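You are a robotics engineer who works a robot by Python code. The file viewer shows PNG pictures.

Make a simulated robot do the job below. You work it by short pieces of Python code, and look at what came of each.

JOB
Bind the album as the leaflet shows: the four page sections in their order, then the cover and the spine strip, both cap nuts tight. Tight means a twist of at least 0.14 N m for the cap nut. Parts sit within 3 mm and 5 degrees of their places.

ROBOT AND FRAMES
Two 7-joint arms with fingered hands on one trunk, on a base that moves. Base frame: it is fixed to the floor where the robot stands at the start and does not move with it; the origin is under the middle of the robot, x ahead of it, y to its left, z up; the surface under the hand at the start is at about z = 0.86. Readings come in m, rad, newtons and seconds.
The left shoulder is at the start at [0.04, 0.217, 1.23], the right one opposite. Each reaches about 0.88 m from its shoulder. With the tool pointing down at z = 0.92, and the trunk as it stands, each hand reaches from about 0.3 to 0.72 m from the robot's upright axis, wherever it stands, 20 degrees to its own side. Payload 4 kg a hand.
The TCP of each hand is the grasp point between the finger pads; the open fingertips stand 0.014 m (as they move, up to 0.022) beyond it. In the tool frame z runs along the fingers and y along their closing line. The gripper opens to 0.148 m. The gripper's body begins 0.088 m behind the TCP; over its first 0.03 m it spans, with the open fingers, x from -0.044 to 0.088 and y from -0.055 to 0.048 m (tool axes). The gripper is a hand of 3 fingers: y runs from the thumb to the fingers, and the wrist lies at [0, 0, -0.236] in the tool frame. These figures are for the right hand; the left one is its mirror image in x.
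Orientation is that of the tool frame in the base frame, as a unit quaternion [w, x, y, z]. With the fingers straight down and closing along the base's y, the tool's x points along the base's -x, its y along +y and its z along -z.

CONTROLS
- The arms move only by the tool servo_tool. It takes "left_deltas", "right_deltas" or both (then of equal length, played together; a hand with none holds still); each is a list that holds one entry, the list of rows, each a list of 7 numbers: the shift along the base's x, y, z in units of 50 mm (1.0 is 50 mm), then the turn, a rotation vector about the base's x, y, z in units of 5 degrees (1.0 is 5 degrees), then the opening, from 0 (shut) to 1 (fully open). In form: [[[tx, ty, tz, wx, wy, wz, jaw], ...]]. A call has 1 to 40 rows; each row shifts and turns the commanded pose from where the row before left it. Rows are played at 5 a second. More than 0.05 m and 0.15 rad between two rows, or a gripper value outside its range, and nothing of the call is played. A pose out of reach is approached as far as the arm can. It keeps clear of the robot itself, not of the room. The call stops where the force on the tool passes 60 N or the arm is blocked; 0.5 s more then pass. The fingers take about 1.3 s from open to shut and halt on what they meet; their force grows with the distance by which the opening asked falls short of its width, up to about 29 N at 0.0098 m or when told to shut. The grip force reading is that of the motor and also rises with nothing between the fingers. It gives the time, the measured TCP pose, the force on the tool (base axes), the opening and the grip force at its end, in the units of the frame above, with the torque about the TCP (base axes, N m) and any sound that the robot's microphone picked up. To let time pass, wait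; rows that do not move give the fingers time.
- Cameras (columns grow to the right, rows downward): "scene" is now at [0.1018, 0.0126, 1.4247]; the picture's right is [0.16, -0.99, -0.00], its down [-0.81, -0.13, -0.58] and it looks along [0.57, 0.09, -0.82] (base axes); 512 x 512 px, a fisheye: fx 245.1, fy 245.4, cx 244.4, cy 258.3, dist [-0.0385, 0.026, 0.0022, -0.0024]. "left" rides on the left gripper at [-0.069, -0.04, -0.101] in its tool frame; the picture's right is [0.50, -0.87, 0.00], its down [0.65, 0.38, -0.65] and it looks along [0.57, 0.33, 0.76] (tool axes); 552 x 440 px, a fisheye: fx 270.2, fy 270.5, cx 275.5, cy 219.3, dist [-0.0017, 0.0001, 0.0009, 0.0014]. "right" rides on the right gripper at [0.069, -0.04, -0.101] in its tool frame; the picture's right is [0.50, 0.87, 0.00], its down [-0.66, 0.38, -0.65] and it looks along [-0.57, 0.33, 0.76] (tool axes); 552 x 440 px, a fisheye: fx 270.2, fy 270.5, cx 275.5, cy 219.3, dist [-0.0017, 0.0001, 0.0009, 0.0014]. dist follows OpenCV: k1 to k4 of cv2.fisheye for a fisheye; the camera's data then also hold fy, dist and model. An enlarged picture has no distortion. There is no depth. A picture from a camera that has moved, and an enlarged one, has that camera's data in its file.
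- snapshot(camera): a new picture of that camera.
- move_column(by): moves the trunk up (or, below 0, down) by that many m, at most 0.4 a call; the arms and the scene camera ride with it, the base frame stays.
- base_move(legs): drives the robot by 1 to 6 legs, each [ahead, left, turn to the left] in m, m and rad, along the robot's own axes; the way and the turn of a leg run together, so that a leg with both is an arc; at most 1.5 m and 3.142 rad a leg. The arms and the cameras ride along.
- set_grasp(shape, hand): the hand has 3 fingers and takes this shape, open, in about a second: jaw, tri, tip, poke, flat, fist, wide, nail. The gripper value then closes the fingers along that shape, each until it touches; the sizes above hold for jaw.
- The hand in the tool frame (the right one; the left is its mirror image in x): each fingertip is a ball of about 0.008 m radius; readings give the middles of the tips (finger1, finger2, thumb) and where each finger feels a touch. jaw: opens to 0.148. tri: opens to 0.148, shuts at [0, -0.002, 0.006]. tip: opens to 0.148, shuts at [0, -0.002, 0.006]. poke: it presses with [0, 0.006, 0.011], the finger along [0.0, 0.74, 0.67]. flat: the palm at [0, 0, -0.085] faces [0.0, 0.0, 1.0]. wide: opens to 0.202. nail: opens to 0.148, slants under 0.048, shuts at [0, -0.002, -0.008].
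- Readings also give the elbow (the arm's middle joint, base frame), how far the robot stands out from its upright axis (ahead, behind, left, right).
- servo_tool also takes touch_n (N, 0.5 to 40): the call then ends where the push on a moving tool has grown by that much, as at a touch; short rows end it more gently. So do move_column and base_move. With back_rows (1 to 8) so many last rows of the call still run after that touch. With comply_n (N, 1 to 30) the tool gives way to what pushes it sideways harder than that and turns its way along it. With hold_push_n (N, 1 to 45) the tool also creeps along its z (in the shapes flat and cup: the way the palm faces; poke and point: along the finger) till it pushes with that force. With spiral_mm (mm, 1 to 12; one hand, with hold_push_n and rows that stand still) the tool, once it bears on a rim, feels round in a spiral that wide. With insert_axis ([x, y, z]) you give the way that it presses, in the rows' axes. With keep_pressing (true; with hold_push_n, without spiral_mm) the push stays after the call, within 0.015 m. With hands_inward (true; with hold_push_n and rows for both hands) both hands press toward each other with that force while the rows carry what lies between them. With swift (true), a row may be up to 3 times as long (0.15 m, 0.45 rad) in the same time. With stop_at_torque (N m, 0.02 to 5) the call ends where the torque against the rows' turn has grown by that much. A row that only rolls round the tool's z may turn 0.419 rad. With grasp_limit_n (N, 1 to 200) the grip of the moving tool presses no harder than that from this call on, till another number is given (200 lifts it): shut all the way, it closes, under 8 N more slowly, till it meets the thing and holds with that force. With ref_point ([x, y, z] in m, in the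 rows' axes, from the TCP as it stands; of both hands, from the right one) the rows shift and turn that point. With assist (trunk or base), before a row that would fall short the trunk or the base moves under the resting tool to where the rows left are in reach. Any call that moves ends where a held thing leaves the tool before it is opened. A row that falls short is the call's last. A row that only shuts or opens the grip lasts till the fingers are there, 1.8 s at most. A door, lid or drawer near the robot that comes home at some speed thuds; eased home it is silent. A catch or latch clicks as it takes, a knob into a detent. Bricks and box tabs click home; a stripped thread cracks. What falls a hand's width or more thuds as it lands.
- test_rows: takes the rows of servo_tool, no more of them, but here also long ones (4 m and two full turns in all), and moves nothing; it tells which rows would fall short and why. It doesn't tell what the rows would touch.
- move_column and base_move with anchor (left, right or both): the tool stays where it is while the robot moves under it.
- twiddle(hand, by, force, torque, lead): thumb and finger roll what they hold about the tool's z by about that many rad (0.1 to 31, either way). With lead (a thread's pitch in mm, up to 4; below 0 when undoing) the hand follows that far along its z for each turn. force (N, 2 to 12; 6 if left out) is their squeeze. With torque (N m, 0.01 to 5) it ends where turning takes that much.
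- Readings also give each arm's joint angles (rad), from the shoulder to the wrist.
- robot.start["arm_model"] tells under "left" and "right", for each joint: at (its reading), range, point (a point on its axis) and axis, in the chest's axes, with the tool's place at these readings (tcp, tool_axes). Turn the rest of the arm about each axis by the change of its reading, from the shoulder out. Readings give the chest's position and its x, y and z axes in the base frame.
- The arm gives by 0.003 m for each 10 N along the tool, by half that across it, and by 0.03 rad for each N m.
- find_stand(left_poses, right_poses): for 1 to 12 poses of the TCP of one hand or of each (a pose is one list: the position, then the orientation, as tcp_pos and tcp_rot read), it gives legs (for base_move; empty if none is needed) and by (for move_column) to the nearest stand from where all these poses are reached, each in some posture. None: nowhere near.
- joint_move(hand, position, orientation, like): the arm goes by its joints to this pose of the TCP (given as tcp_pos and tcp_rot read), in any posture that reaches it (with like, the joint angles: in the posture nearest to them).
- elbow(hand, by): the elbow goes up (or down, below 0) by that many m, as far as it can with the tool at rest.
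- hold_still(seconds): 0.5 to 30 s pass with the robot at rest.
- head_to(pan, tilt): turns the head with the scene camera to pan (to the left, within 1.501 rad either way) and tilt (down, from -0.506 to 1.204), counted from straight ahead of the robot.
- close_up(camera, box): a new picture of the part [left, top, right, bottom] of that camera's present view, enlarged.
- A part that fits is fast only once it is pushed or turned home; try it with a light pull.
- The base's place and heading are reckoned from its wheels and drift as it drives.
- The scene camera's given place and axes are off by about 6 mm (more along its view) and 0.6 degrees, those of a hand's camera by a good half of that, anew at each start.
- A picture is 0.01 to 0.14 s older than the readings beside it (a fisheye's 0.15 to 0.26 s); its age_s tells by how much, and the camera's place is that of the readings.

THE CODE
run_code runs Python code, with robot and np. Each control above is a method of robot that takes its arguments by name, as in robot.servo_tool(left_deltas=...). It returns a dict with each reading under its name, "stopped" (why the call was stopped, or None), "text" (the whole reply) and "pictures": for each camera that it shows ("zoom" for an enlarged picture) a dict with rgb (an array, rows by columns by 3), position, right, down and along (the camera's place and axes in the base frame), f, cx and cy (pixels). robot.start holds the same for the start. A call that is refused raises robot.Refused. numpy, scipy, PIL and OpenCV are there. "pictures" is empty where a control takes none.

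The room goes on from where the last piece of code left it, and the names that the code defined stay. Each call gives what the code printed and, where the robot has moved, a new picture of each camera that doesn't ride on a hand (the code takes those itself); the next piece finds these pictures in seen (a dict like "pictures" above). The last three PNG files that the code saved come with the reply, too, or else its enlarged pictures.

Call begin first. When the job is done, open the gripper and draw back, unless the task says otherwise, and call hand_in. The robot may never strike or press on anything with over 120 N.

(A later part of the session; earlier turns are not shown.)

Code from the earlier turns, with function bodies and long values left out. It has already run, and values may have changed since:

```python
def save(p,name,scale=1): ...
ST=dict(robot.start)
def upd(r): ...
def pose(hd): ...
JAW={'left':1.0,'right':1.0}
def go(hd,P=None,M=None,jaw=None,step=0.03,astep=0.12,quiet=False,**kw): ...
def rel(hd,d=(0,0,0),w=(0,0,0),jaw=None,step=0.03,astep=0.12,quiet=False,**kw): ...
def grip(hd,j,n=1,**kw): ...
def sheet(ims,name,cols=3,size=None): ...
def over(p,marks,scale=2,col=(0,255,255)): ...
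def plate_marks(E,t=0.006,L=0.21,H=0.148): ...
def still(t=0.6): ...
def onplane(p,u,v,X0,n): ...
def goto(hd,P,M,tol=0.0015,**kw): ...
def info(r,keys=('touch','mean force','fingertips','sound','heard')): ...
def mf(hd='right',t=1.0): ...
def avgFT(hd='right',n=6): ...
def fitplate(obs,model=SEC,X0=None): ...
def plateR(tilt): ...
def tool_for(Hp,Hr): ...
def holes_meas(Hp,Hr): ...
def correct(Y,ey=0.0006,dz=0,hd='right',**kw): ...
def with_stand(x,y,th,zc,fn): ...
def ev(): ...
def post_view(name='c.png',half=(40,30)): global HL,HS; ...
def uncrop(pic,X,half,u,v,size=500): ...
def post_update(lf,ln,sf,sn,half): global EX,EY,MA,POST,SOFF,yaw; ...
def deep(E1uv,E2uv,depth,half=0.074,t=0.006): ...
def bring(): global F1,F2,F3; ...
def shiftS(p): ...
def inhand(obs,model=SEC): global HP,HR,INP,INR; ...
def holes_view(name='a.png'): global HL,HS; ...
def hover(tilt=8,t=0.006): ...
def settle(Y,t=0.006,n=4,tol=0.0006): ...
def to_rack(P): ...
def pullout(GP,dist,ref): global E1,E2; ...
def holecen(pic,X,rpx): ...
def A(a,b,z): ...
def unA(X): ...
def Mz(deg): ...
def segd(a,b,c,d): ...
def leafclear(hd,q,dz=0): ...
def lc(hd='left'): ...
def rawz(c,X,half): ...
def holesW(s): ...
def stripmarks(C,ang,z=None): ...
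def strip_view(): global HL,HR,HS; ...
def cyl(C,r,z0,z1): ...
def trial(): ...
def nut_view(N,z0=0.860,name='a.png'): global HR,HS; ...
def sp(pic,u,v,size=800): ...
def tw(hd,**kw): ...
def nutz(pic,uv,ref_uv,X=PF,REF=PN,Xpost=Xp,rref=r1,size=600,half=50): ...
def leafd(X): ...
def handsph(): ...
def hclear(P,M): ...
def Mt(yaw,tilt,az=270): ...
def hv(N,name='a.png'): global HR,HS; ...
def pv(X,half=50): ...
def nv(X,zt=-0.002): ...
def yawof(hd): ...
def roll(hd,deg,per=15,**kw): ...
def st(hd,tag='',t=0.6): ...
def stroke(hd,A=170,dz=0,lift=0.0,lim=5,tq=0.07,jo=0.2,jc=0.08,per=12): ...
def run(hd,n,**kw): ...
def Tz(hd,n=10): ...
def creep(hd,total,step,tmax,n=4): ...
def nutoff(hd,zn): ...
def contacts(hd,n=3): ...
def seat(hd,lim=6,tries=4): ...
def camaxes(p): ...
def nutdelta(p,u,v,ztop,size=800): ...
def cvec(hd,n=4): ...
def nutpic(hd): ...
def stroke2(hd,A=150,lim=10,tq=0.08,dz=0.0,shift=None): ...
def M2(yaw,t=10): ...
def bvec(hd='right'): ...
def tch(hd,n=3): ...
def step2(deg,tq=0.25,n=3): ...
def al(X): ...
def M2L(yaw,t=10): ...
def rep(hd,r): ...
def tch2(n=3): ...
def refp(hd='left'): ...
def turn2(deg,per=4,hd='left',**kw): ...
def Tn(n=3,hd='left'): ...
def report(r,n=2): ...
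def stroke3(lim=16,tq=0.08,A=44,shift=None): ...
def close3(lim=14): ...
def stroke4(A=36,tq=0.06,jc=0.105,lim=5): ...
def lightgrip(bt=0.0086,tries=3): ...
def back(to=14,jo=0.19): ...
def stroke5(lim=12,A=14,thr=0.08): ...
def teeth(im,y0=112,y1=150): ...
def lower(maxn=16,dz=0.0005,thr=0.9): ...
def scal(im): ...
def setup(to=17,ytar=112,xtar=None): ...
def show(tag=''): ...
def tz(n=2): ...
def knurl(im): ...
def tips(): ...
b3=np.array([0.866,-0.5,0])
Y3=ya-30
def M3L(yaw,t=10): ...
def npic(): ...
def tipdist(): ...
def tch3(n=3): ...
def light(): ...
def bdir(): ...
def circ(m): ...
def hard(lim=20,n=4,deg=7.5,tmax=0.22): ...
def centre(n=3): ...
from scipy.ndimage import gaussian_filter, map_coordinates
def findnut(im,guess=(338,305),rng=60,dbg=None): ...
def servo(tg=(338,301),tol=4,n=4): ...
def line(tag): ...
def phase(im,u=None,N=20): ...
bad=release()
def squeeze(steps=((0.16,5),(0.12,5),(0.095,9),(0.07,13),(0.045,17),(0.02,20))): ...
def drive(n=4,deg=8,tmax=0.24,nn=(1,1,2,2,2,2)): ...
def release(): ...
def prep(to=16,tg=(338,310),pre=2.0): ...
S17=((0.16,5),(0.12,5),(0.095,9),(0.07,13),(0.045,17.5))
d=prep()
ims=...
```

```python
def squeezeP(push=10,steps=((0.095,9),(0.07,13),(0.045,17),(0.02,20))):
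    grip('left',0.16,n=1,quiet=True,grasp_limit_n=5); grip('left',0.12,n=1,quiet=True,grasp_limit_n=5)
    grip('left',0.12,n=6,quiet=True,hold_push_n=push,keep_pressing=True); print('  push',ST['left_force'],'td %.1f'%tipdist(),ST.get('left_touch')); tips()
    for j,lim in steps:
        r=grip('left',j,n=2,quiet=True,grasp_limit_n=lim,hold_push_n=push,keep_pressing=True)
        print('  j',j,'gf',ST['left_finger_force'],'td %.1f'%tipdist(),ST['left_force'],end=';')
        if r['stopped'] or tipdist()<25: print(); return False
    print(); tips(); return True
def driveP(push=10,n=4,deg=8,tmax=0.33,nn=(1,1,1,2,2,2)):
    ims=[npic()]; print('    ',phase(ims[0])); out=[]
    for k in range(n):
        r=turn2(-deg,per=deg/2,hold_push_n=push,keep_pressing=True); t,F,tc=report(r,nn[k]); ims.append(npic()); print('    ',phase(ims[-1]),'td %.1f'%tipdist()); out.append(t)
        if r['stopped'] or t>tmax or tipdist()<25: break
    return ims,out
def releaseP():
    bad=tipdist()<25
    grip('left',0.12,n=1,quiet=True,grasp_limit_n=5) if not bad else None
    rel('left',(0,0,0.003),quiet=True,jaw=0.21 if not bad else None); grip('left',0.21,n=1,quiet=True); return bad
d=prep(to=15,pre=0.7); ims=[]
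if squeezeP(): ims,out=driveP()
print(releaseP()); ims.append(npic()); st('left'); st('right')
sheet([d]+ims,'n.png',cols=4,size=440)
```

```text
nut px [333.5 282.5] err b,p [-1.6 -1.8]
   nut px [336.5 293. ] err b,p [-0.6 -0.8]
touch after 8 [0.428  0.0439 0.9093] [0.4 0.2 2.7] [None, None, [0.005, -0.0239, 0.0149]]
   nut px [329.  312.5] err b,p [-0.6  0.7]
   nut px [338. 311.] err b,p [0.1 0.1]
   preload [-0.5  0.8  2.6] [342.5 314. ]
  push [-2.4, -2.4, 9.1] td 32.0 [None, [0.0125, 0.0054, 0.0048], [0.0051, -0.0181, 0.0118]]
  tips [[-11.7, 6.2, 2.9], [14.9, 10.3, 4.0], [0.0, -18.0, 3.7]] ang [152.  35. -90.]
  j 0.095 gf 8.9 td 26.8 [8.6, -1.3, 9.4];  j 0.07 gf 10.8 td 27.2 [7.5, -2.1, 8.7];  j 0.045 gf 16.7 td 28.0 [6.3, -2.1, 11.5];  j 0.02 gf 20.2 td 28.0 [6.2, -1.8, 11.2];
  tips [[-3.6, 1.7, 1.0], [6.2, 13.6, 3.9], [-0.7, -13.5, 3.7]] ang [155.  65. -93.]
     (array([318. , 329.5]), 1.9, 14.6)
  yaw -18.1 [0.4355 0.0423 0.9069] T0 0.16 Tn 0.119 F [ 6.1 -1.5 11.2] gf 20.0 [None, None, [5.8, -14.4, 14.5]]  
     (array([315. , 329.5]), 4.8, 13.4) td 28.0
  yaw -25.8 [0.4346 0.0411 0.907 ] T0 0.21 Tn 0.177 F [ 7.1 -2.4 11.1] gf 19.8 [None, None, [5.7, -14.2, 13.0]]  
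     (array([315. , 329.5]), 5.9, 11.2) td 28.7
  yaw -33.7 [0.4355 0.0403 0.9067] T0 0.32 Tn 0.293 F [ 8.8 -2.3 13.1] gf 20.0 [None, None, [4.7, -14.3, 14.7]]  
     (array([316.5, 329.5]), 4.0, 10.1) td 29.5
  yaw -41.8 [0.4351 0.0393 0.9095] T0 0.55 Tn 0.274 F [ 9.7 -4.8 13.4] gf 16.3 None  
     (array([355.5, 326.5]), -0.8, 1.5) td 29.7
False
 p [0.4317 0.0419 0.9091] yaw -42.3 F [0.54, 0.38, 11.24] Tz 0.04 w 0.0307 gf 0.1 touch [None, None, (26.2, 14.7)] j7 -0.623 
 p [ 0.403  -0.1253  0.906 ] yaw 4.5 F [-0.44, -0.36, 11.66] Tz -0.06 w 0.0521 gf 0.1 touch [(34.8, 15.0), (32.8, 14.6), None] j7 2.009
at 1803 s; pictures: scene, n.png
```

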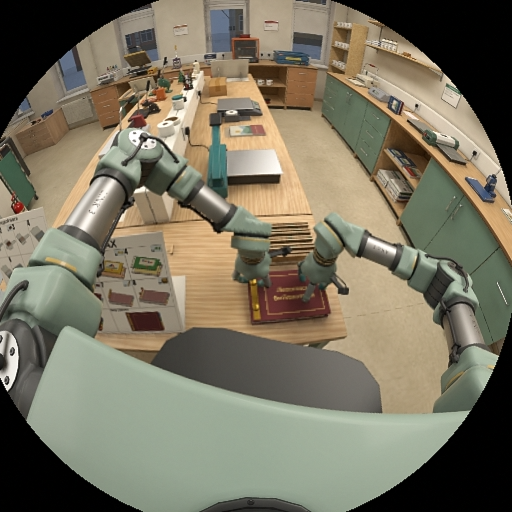

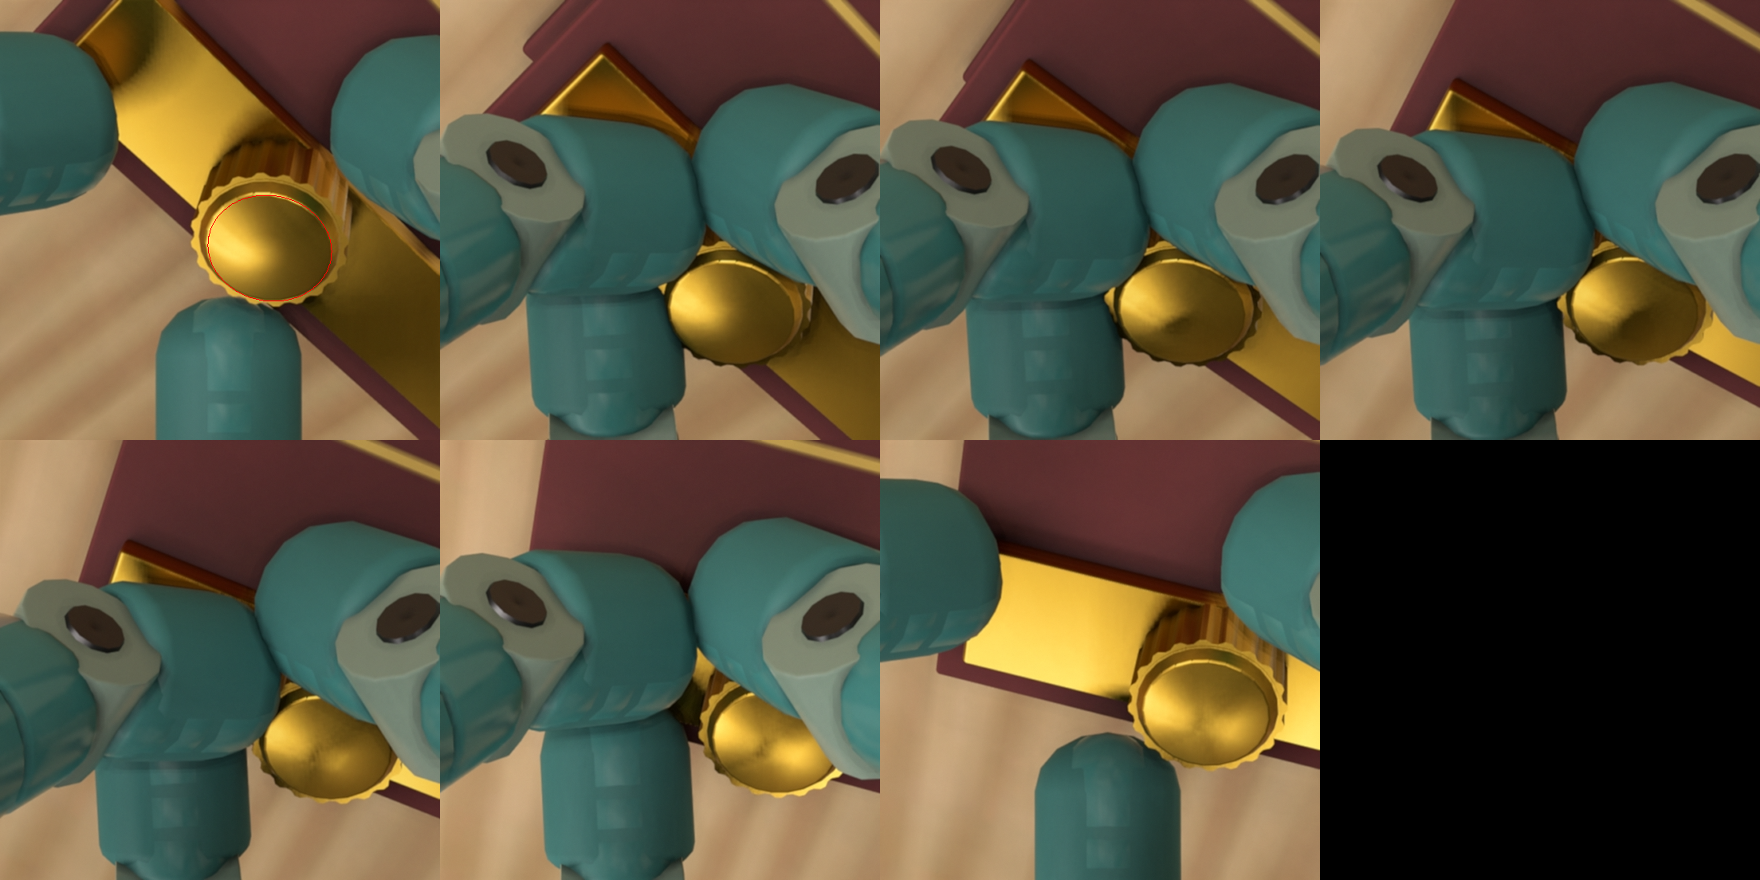

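```python
rel('left',(0,0,0.025),step=0.005,quiet=True); st('left'); st('right')
a=robot.snapshot(camera='left')['pictures']['left']; b=robot.snapshot(camera='right')['pictures']['right']
z=robot.close_up(camera='scene',box=[235,235,345,345])['pictures']['zoom']
sheet([a,b,z],'n.png',cols=3,size=600)
```

```text
p [0.4294 0.0423 0.9304] yaw -42.5 F [-0.24, -0.33, -0.09] Tz 0.01 w 0.0319 gf 0.1 touch None j7 -0.63 
 p [ 0.4026 -0.1242  0.9067] yaw 4.6 F [-1.15, 0.06, 11.2] Tz -0.02 w 0.0505 gf 0.1 touch [(30.2, 15.3), (32.6, 15.4), (36.7, 15.5)] j7 2.014
at 1805 s; pictures: scene, n.png
```

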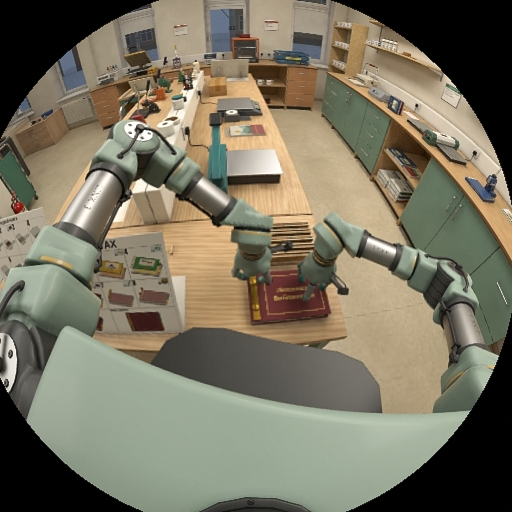

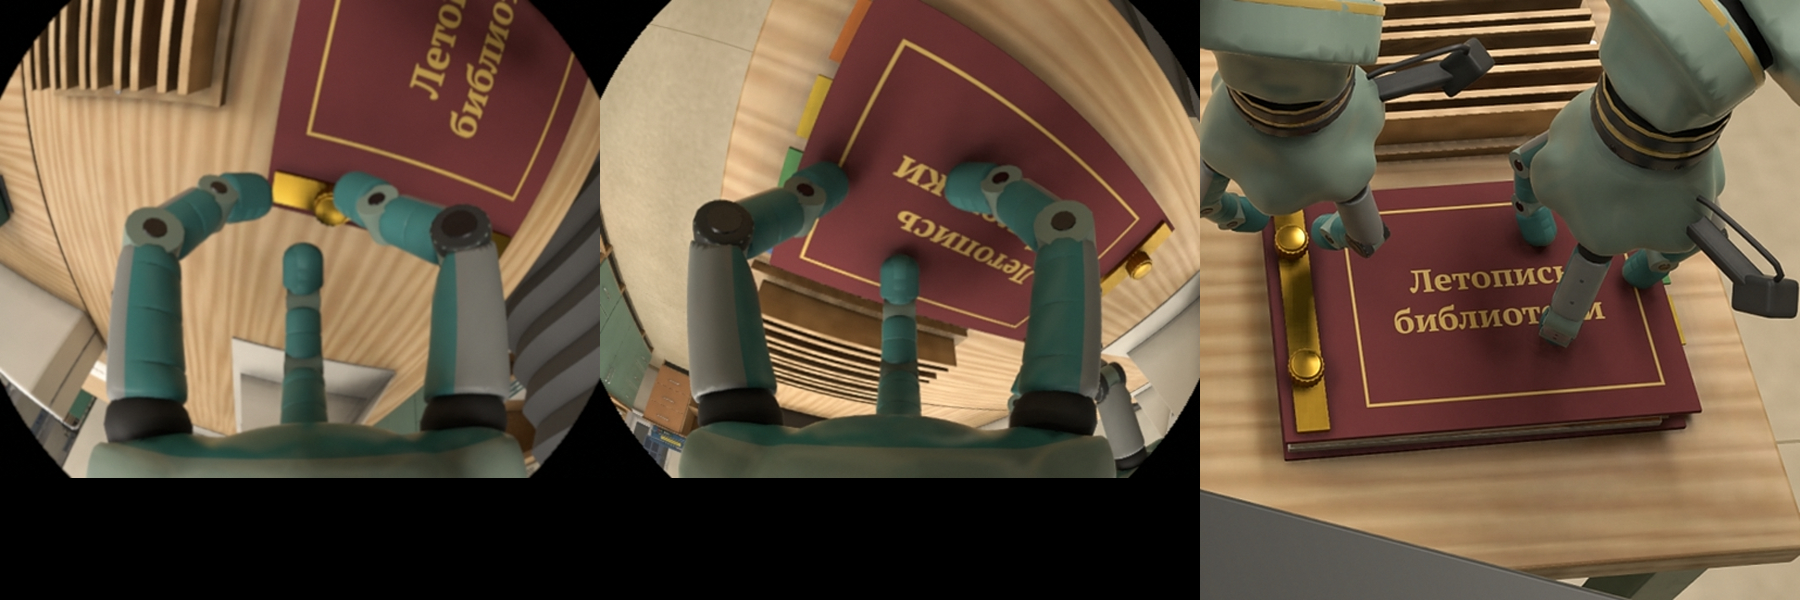

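```python
P,M=pose('left')
Mv=Mz(64); go('left',np.array([0.417,0.042,0.926]),Mv,jaw=0.21,step=0.01,astep=0.09); lc()
def nutbase(guess=(285,270),rng=70):
    pic=robot.close_up(camera='left',box=[222,150,332,260])['pictures']['zoom']; d=pic['rgb'].copy(); u=findnut(pic['rgb'],guess,rng,dbg=d)
    ray=np.array(pic['along'])+np.array(pic['right'])*(u[0]-pic['cx'])/pic['f']+np.array(pic['down'])*(u[1]-pic['cy'])/pic['f']
    C=np.array(pic['position']); X=C+ray*(0.906-C[2])/ray[2]; P,M=pose('left'); print('nut px',u,'base',X.round(4),'rel tcp tool',((X-P)@M*1e3).round(1)); return X,d
rel('left',(0,0,-0.008),quiet=True)
X,d=nutbase((285,250),80); save(d,'n.png')
```

```text
left t=1810.1 p [0.4172 0.0424 0.9263] F [0.4, -1.2, -0.7] w 0.0319 gf 0.1  
  clear upper/fore/hand [0.135, 0.11, 0.21] elbow [0.4024, 0.3089, 1.2572] [1.377, 0.436, -1.861, 1.798, -2.267, 1.491, 0.759]
nut px [275.5 218. ] base [0.4182 0.0421 0.906 ] rel tcp tool [ 0.2 -1.  11.4]
at 1811 s; pictures: scene, n.png
```

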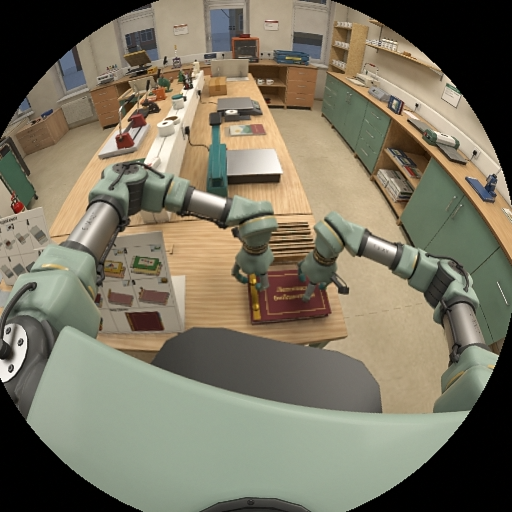

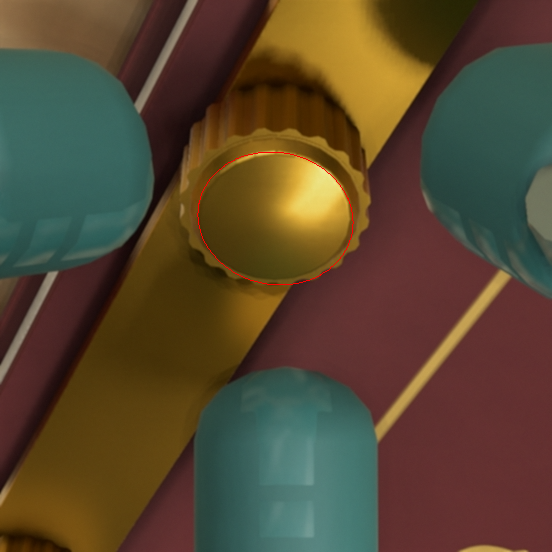

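```python
grip('left',0.18,n=1,quiet=True); rel('left',(0,0,-0.004),quiet=True); lower(14,thr=0.7); X,d=nutbase((285,270),50)
rel('left',(0,0,0.0004),quiet=True); st('left')
for k in range(3):
    grip('left',0.14,n=1,quiet=True,grasp_limit_n=4); grip('left',0.10,n=1,quiet=True,grasp_limit_n=4); dd,m=cvec('left',4); tips()
    im=npic()
    if dd is None or np.linalg.norm(dd)<0.0007: break
    grip('left',0.18,n=1,quiet=True); rel('left',dd*1.2,quiet=True)
sheet([d,im],'n.png',cols=2)
```

```text
touch after 8 [0.4178 0.0435 0.9112] [-0.3 -0.1  1.3] [None, None, [0.0051, -0.0265, 0.0154]]
nut px [271. 268.] base [0.4173 0.0425 0.906 ] rel tcp tool [ 1.1 -0.   5.2]
 p [0.4176 0.0435 0.9112] yaw 64.0 F [0.46, -0.32, 0.52] Tz -0.02 w 0.0257 gf 0.0 touch None j7 0.773 
  centre tool [-0.7 -0.2] R 9.7 z [6.5 6.5 5.9] base [0.5 0.6 0. ] F [0.03, 0.96, 0.87] gf 3.4 p [0.4177 0.0437 0.9112]
  tips [[-14.0, 7.5, 5.5], [12.7, 7.1, 4.0], [-0.4, -17.0, 4.6]] ang [152.  29. -91.]
  centre tool [-0.3 -0.2] R 9.4 z [5.9 6.4 6.3] base [0.4 0.2 0. ] F [-0.26, 0.88, 0.1] gf 2.9 p [0.4168 0.0419 0.9112]
  tips [[-12.9, 6.8, 6.2], [12.9, 6.8, 4.8], [-0.2, -14.8, 5.7]] ang [152.  28. -91.]
at 1833 s; pictures: scene, n.png
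```

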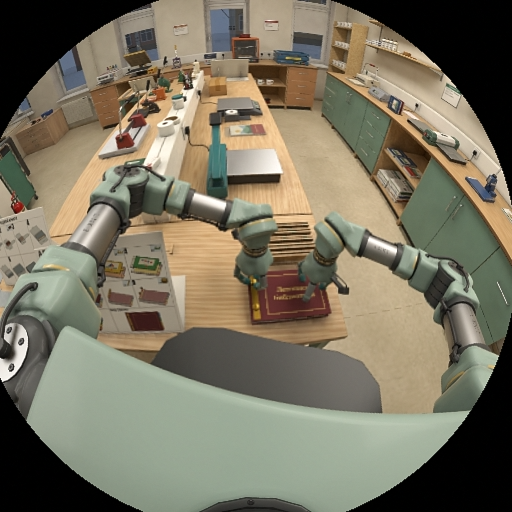

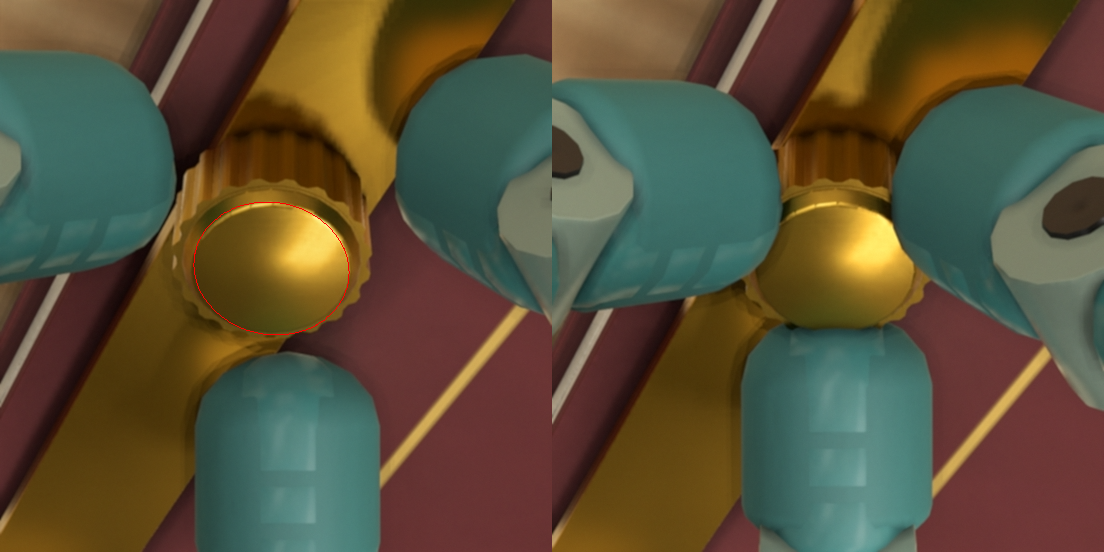

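```python
def l3(tag,n=1):
    C=[]
    for i in range(n):
        r=upd(robot.hold_still(seconds=0.5)); tc=r.get('left_touch') or [None]*3
    t=np.array(ST['left_fingertips'])*1e3
    print(tag,'z %.4f'%pose('left')[0][2],'gf',ST['left_finger_force'],'F',ST['left_mean force'],'Tz',ST['left_wrist_torque'][2],'R',np.hypot(t[:,0],t[:,1]).round(1),'tz',t[:,2].round(1),'ang',np.degrees(np.arctan2(t[:,1],t[:,0])).round(0),'c',[None if c is None else (round(float(np.hypot(c[0],c[1]))*1e3,1),round(c[2]*1e3,1)) for c in tc])
    return np.hypot(t[:,0],t[:,1]).mean(),tc
ims=[]
for j,lim in [(0.075,9),(0.05,13),(0.025,16)]:
    grip('left',j,n=1,quiet=True,grasp_limit_n=lim); R,tc=l3('lim %d'%lim); ims.append(npic())
    if R<12: break
sheet(ims,'n.png',cols=3)
```

```text
lim 9 z 0.9112 gf 6.4 F [0.2, 0.73, 0.09] Tz -0.02 R [14.2 13.8 14.8] tz [5.2 4.7 4.5] ang [151.  31. -92.] c [(8.9, 5.8), (9.8, 5.6), (10.0, 6.0)]
lim 13 z 0.9133 gf 4.5 F [-0.17, 1.13, 5.02] Tz 0.0 R [12.1 11.7 12. ] tz [4.4 4.1 4.2] ang [151.  30. -93.] c [(9.4, 10.8), (7.8, 9.0), (7.8, 9.4)]
at 1835 s; pictures: scene, n.png
```

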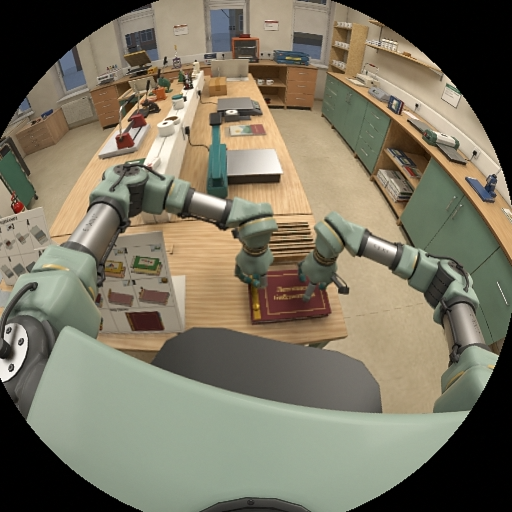

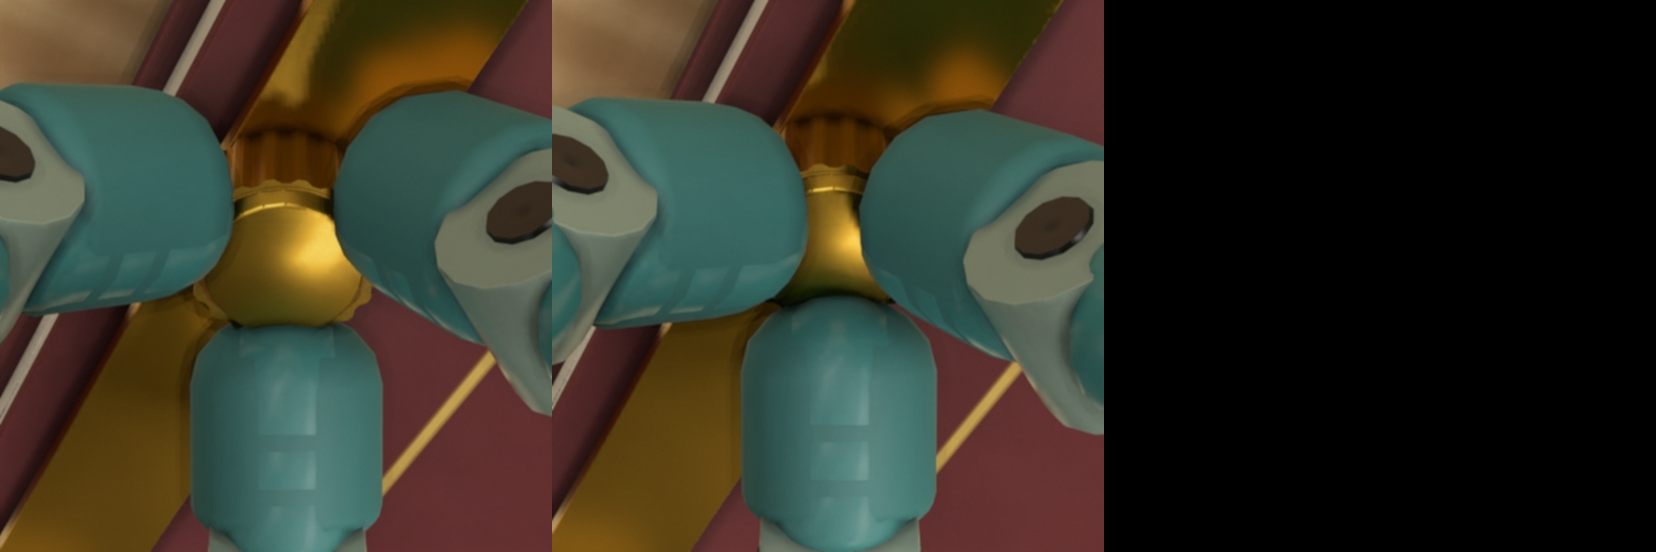

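```python
grip('left',0.18,n=1,quiet=True); rel('left',(0,0,0.04),step=0.01,quiet=True)
r=upd(robot.set_grasp(shape='nail',hand='left')); JAW['left']=1.0; print(r['stopped'])
grip('left',0.22,n=1,quiet=True,grasp_limit_n=8); still(); l3('nail open')
rel('left',(0,0,0.912-pose('left')[0][2]),step=0.008,touch_n=2); l3('hover')
X,d=nutbase((285,260),70)
sheet([d,robot.snapshot(camera='left')['pictures']['left']],'n.png',cols=2)
```

```text
None
nail open z 0.9505 gf 0.2 F [0.05, -0.09, 0.22] Tz -0.03 R [23.5 24.4 24.7] tz [-7.7 -8.  -7.9] ang [149.  31. -90.] c [None, None, None]
left t=1845.1 p [0.4184 0.0423 0.9125] F [0.4, 0.6, 0.0] w 0.0327 gf 0.0  
hover z 0.9125 gf 0.1 F [0.02, -0.31, 0.4] Tz 0.0 R [23.5 24.4 24.7] tz [-7.7 -8.  -7.9] ang [149.  31. -90.] c [None, None, None]
nut px [278. 256.] base [0.4174 0.0429 0.906 ] rel tcp tool [-0.2  1.   6.5]
at 1846 s; pictures: scene, n.png
```

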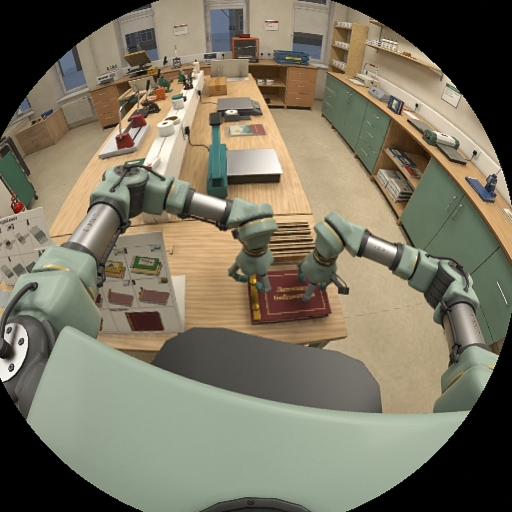

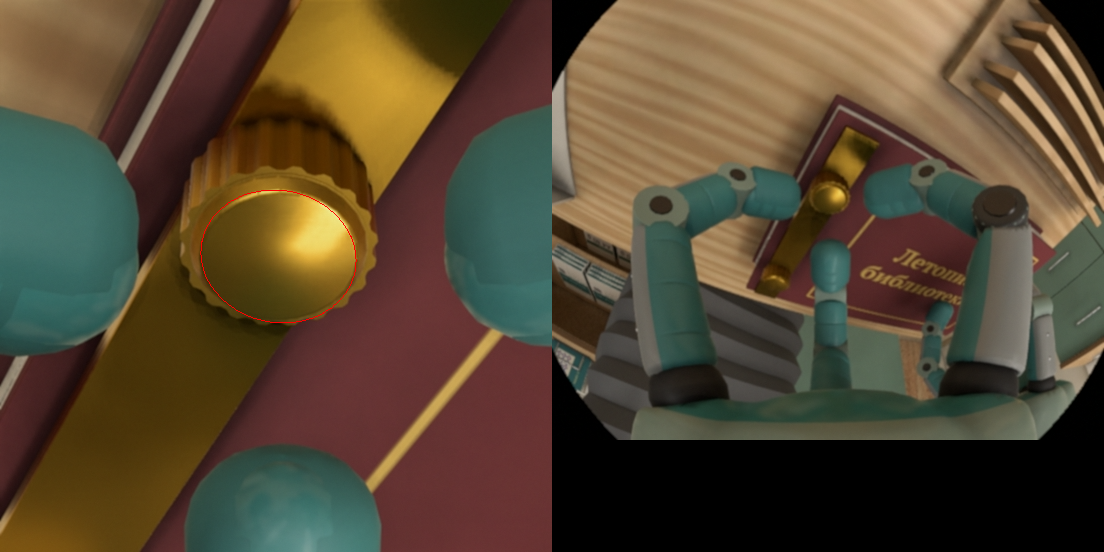

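```python
M=pose('left')[1]; v=M@np.array([-0.0018,0.0008,0]); v[2]=0
rel('left',v,quiet=True); grip('left',0.19,n=1,quiet=True)
rel('left',(0,0,-0.012),step=0.004,touch_n=2,quiet=True); l3('low'); lower(14,thr=0.7); l3('touch')
rel('left',(0,0,0.0025),quiet=True); l3('up')
im0=robot.close_up(camera='left',box=[212,160,342,290])['pictures']['zoom']['rgb']
grip('left',0.15,n=1,quiet=True,grasp_limit_n=4); l3('j.15'); grip('left',0.11,n=1,quiet=True,grasp_limit_n=4); l3('j.11'); dd,m=cvec('left',3)
im1=robot.close_up(camera='left',box=[212,160,342,290])['pictures']['zoom']['rgb']
sheet([im0,im1],'n.png',cols=2)
```

```text
low z 0.9017 gf 0.0 F [-0.01, 0.25, -0.16] Tz -0.01 R [21.8 22.  22.3] tz [-7.1 -7.9 -7.8] ang [151.  30. -89.] c [None, None, None]
touch after 11 [0.4174 0.0446 0.8956] [ 0.2 -0.2  1.6] [[-0.008, 0.005, 0.0108], [0.0067, 0.004, 0.009], [-0.0003, -0.0078, 0.0094]]
touch z 0.8956 gf 0.0 F [0.12, -0.36, 1.31] Tz 0.0 R [21.8 22.  22.3] tz [-7.1 -7.9 -7.8] ang [151.  30. -89.] c [None, None, None]
up z 0.8968 gf 0.0 F [0.01, -0.37, 0.05] Tz -0.02 R [21.8 22.  22.3] tz [-7.1 -7.9 -7.8] ang [151.  30. -89.] c [None, None, None]
j.15 z 0.8968 gf 0.0 F [-0.27, 0.17, -0.05] Tz -0.04 R [18.7 19.1 18.7] tz [-7.5 -8.5 -8.3] ang [152.  30. -90.] c [None, None, None]
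j.11 z 0.8968 gf 1.9 F [-0.48, -0.27, 0.49] Tz 0.03 R [15.1 14.9 15.3] tz [-9.3 -8.3 -8.6] ang [151.  29. -90.] c [(8.8, -7.8), (9.1, -7.3), (10.2, -7.2)]
  centre tool [ 0.4 -0.6] R 9.4 z [-7.2 -7.  -6.7] base [ 0.4 -0.6  0. ] F [-0.13, -0.55, 0.18] gf 2.3 p [0.4181 0.0442 0.8968]
at 1867 s; pictures: scene, n.png
```

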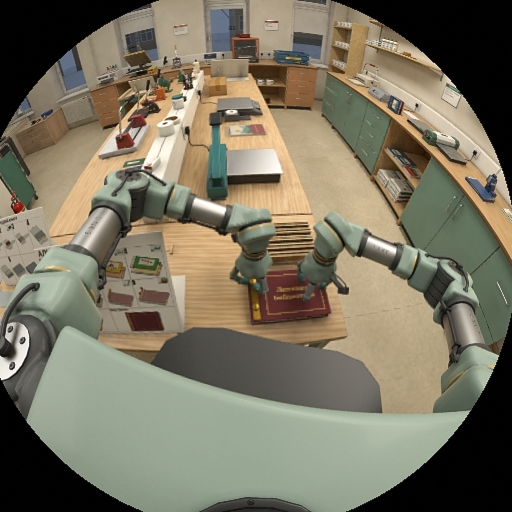

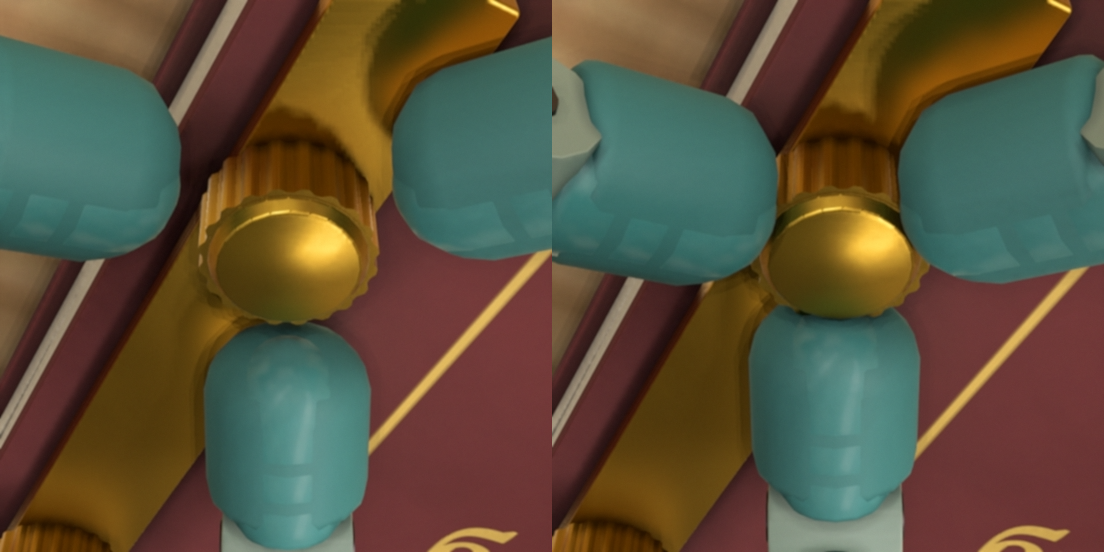

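```python
def npic2(): return robot.close_up(camera='left',box=[232,170,332,270])['pictures']['zoom']['rgb']
grip('left',0.14,n=1,quiet=True); rel('left',dd*0.8,quiet=True); lower(10,thr=1.2); l3('touch')
grip('left',0.11,n=1,quiet=True,grasp_limit_n=4); l3('j.11')
ims=[npic2()]
for j,lim,push in [(0.085,8,3),(0.06,12,5),(0.035,15,7)]:
    grip('left',JAW['left'],n=4,quiet=True,hold_push_n=push,keep_pressing=True)
    grip('left',j,n=2,quiet=True,grasp_limit_n=lim,hold_push_n=push,keep_pressing=True); R,tc=l3('lim %d'%lim); ims.append(npic2())
    if R<12.3: break
sheet(ims,'n.png',cols=4,size=440)
```

```text
touch after 6 [0.4184 0.0452 0.8943] [ 0.2 -0.1  1.9] [[-0.0078, 0.0038, -0.0071], [0.0078, 0.005, -0.0068], [0.0002, -0.0098, -0.0067]]
touch z 0.8943 gf 0.1 F [0.49, 0.05, 2.58] Tz -0.03 R [18.4 18.2 18.8] tz [-9.  -8.9 -7.2] ang [151.  30. -91.] c [None, None, None]
j.11 z 0.8950 gf 4.0 F [0.82, -0.64, 1.47] Tz 0.01 R [16.4 18.  16.8] tz [-9.5 -9.2 -9.3] ang [150.  32. -89.] c [None, None, None]
lim 8 z 0.8952 gf 8.1 F [-0.67, -0.01, 2.74] Tz -0.01 R [16.7 18.1 16.3] tz [-7.7 -8.8 -8.8] ang [146.  30. -88.] c [None, None, None]
lim 12 z 0.8933 gf 12.2 F [0.02, 0.03, 3.46] Tz 0.02 R [16.3 16.9 16.3] tz [-8.  -8.5 -8.8] ang [151.  32. -88.] c [None, None, None]
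lim 15 z 0.8945 gf 14.6 F [-0.97, -0.82, 5.84] Tz 0.01 R [16.6 17.  14.8] tz [-7.  -8.6 -9.7] ang [152.  34. -91.] c [None, None, None]
at 1885 s; pictures: scene, n.png
```

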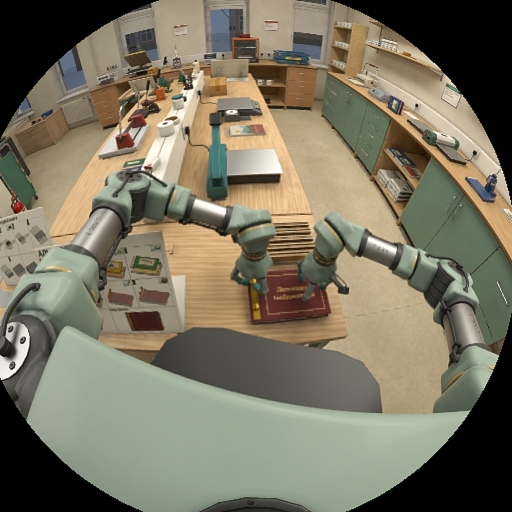

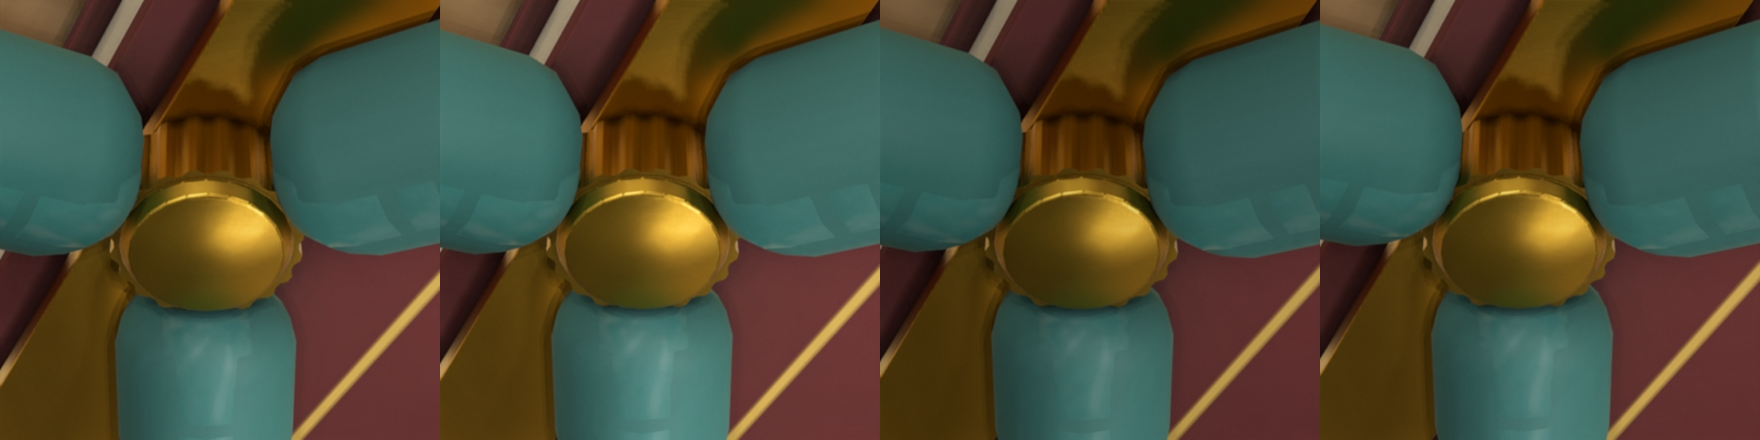

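```python
def kn2(im,y0=160,y1=200):
    g=im.astype(float).mean(2); from scipy.ndimage import gaussian_filter1d as gf
    q=g[y0:y1].mean(0); e=gf(q,2.5)-gf(q,12)
    return [x for x in range(200,325) if e[x]<e[x-1] and e[x]<=e[x+1] and e[x]<-0.8]
ims=[npic2()]; print(kn2(ims[0]))
for k in range(6):
    r=roll('left',-4,per=2,hold_push_n=5,keep_pressing=True); t,F=tz(2); l3('yaw %.1f T %.3f'%(yawof('left'),t)); ims.append(npic2()); print('    ',kn2(ims[-1]),r['stopped'] or '')
    if t>0.2 or np.hypot(F[0],F[1])>5: break
sheet(ims,'n.png',cols=4,size=440)
```

```text
[206, 245, 290, 324]
yaw 60.2 T 0.056 z 0.8946 gf 15.5 F [-0.21, 0.52, 5.01] Tz 0.05 R [16.8 17.2 14.8] tz [-7.6 -8.8 -9.7] ang [147.  29. -91.] c [None, None, None]
     [201, 240, 284, 322] 
yaw 56.2 T 0.086 z 0.8947 gf 15.0 F [-0.59, 0.26, 5.66] Tz 0.02 R [16.5 16.1 14.8] tz [-7.6 -8.8 -9.7] ang [142.  25. -91.] c [None, None, None]
     [233, 277, 319] 
yaw 52.3 T 0.076 z 0.8947 gf 14.7 F [-0.28, -0.29, 4.98] Tz 0.06 R [16.5 17.1 14.8] tz [-7.6 -8.3 -9.7] ang [142.  22. -91.] c [None, None, None]
     [227, 266, 316] 
yaw 48.2 T 0.051 z 0.8947 gf 15.2 F [0.4, -1.93, 4.89] Tz 0.07 R [16.5 16.4 15.3] tz [-7.3 -9.6 -8.3] ang [135.  16. -91.] c [None, None, None]
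     [218, 255, 300] 
yaw 44.2 T 0.056 z 0.8945 gf 14.6 F [-0.42, -1.87, 4.69] Tz 0.03 R [16.8 16.4 16.1] tz [-7.2 -9.6 -8.8] ang [134.  16. -91.] c [None, None, None]
     [209, 246, 288, 323] 
yaw 40.2 T 0.021 z 0.8937 gf 14.8 F [-1.58, -1.87, 5.05] Tz 0.0 R [16.9 15.4 14.7] tz [-7.5 -9.2 -8.8] ang [129.   9. -87.] c [None, None, None]
     [233, 277, 318]
at 1900 s; pictures: scene, n.png
```

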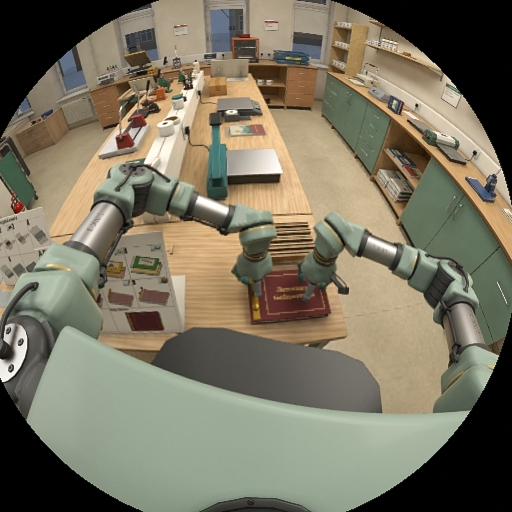

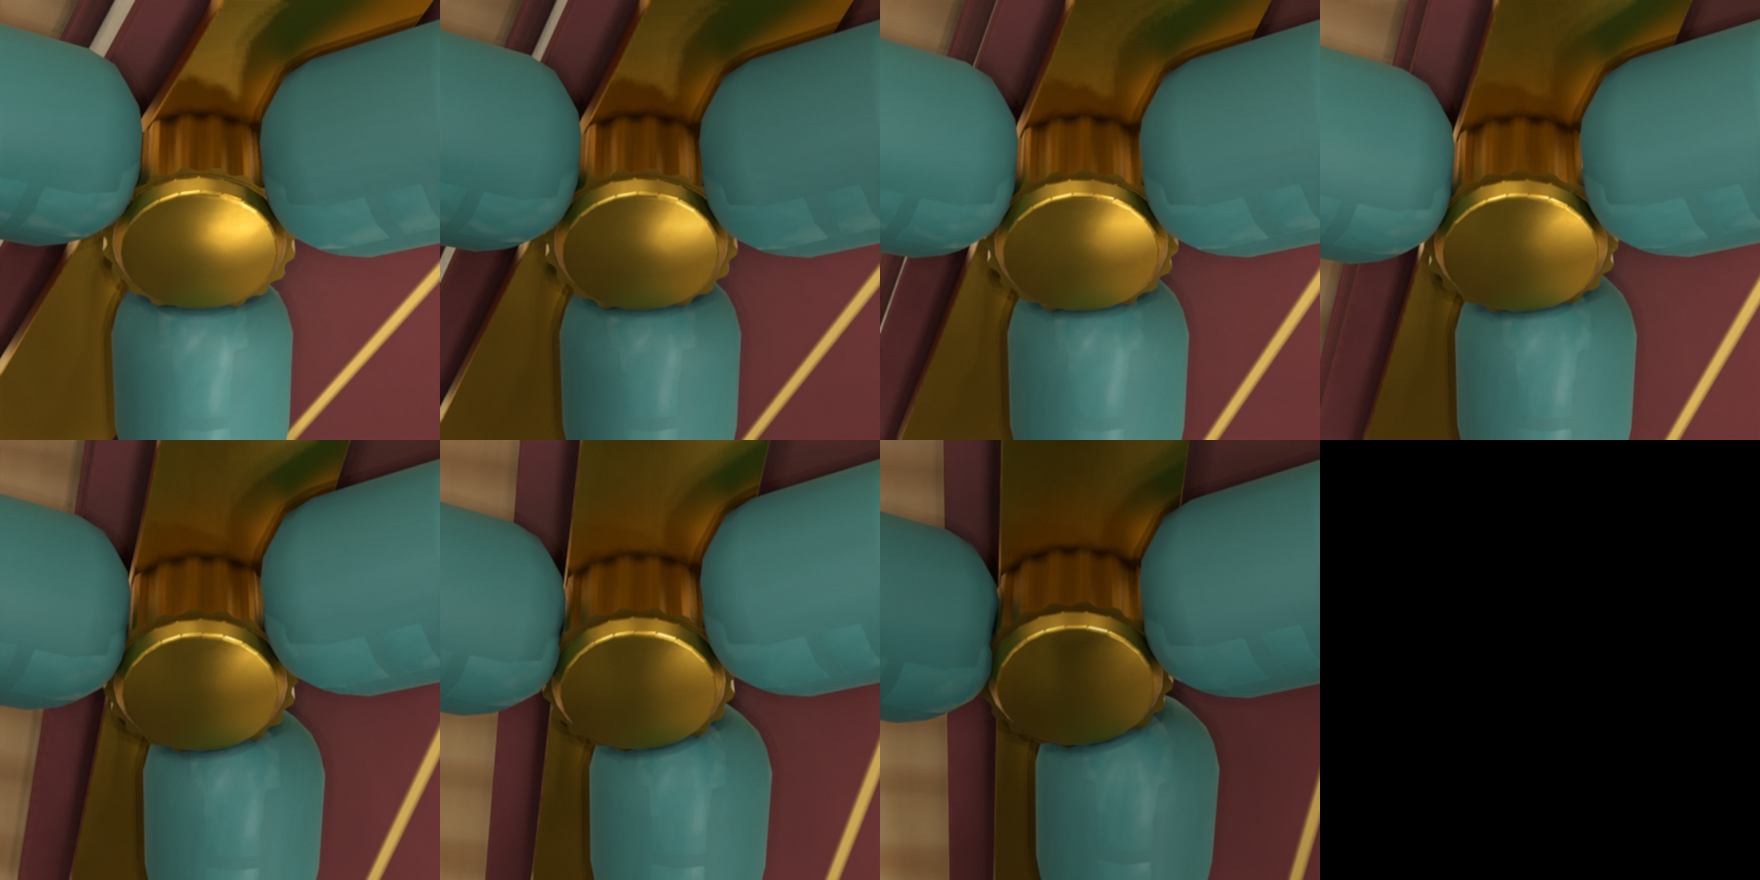

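```python
roll('left',8,per=4,hold_push_n=3)
grip('left',0.2,n=1,quiet=True); rel('left',(0,0,0.05),step=0.01,quiet=True); st('left')
r=upd(robot.set_grasp(shape='jaw',hand='left')); JAW['left']=1.0
ims=[]
for sh in ('jaw','tri','tip'):
    upd(robot.set_grasp(shape=sh,hand='left')); JAW['left']=1.0
    grip('left',0.13,n=1,quiet=True,grasp_limit_n=8); l3(sh); ims.append(robot.close_up(camera='left',box=[130,90,430,390])['pictures']['zoom']['rgb'])
    ims.append(robot.close_up(camera='right',box=[430,230,550,350])['pictures']['zoom']['rgb'])
sheet([ims[i] for i in (0,2,4,1,3,5)],'n.png',cols=3)
```

```text
p [0.4178 0.0444 0.9432] yaw 48.1 F [0.08, -0.33, -0.35] Tz -0.03 w 0.0288 gf 0.0 touch None j7 0.515 
jaw z 0.9432 gf 0.1 F [0.14, 0.03, -0.08] Tz -0.02 R [17.4 17.6 17.9] tz [5.7 5.7 6.4] ang [148.  30. -89.] c [None, None, None]
tri z 0.9431 gf 0.0 F [0.12, 0.19, -0.2] Tz 0.03 R [17.4 17.8 17.5] tz [5.8 6.2 5.8] ang [147.  28. -89.] c [None, None, None]
tip z 0.9431 gf 0.0 F [-0.02, -0.53, -0.41] Tz 0.03 R [17.9 17.3 16.7] tz [6.  6.1 6.1] ang [149.  27. -90.] c [None, None, None]
at 1919 s; pictures: scene, n.png
```

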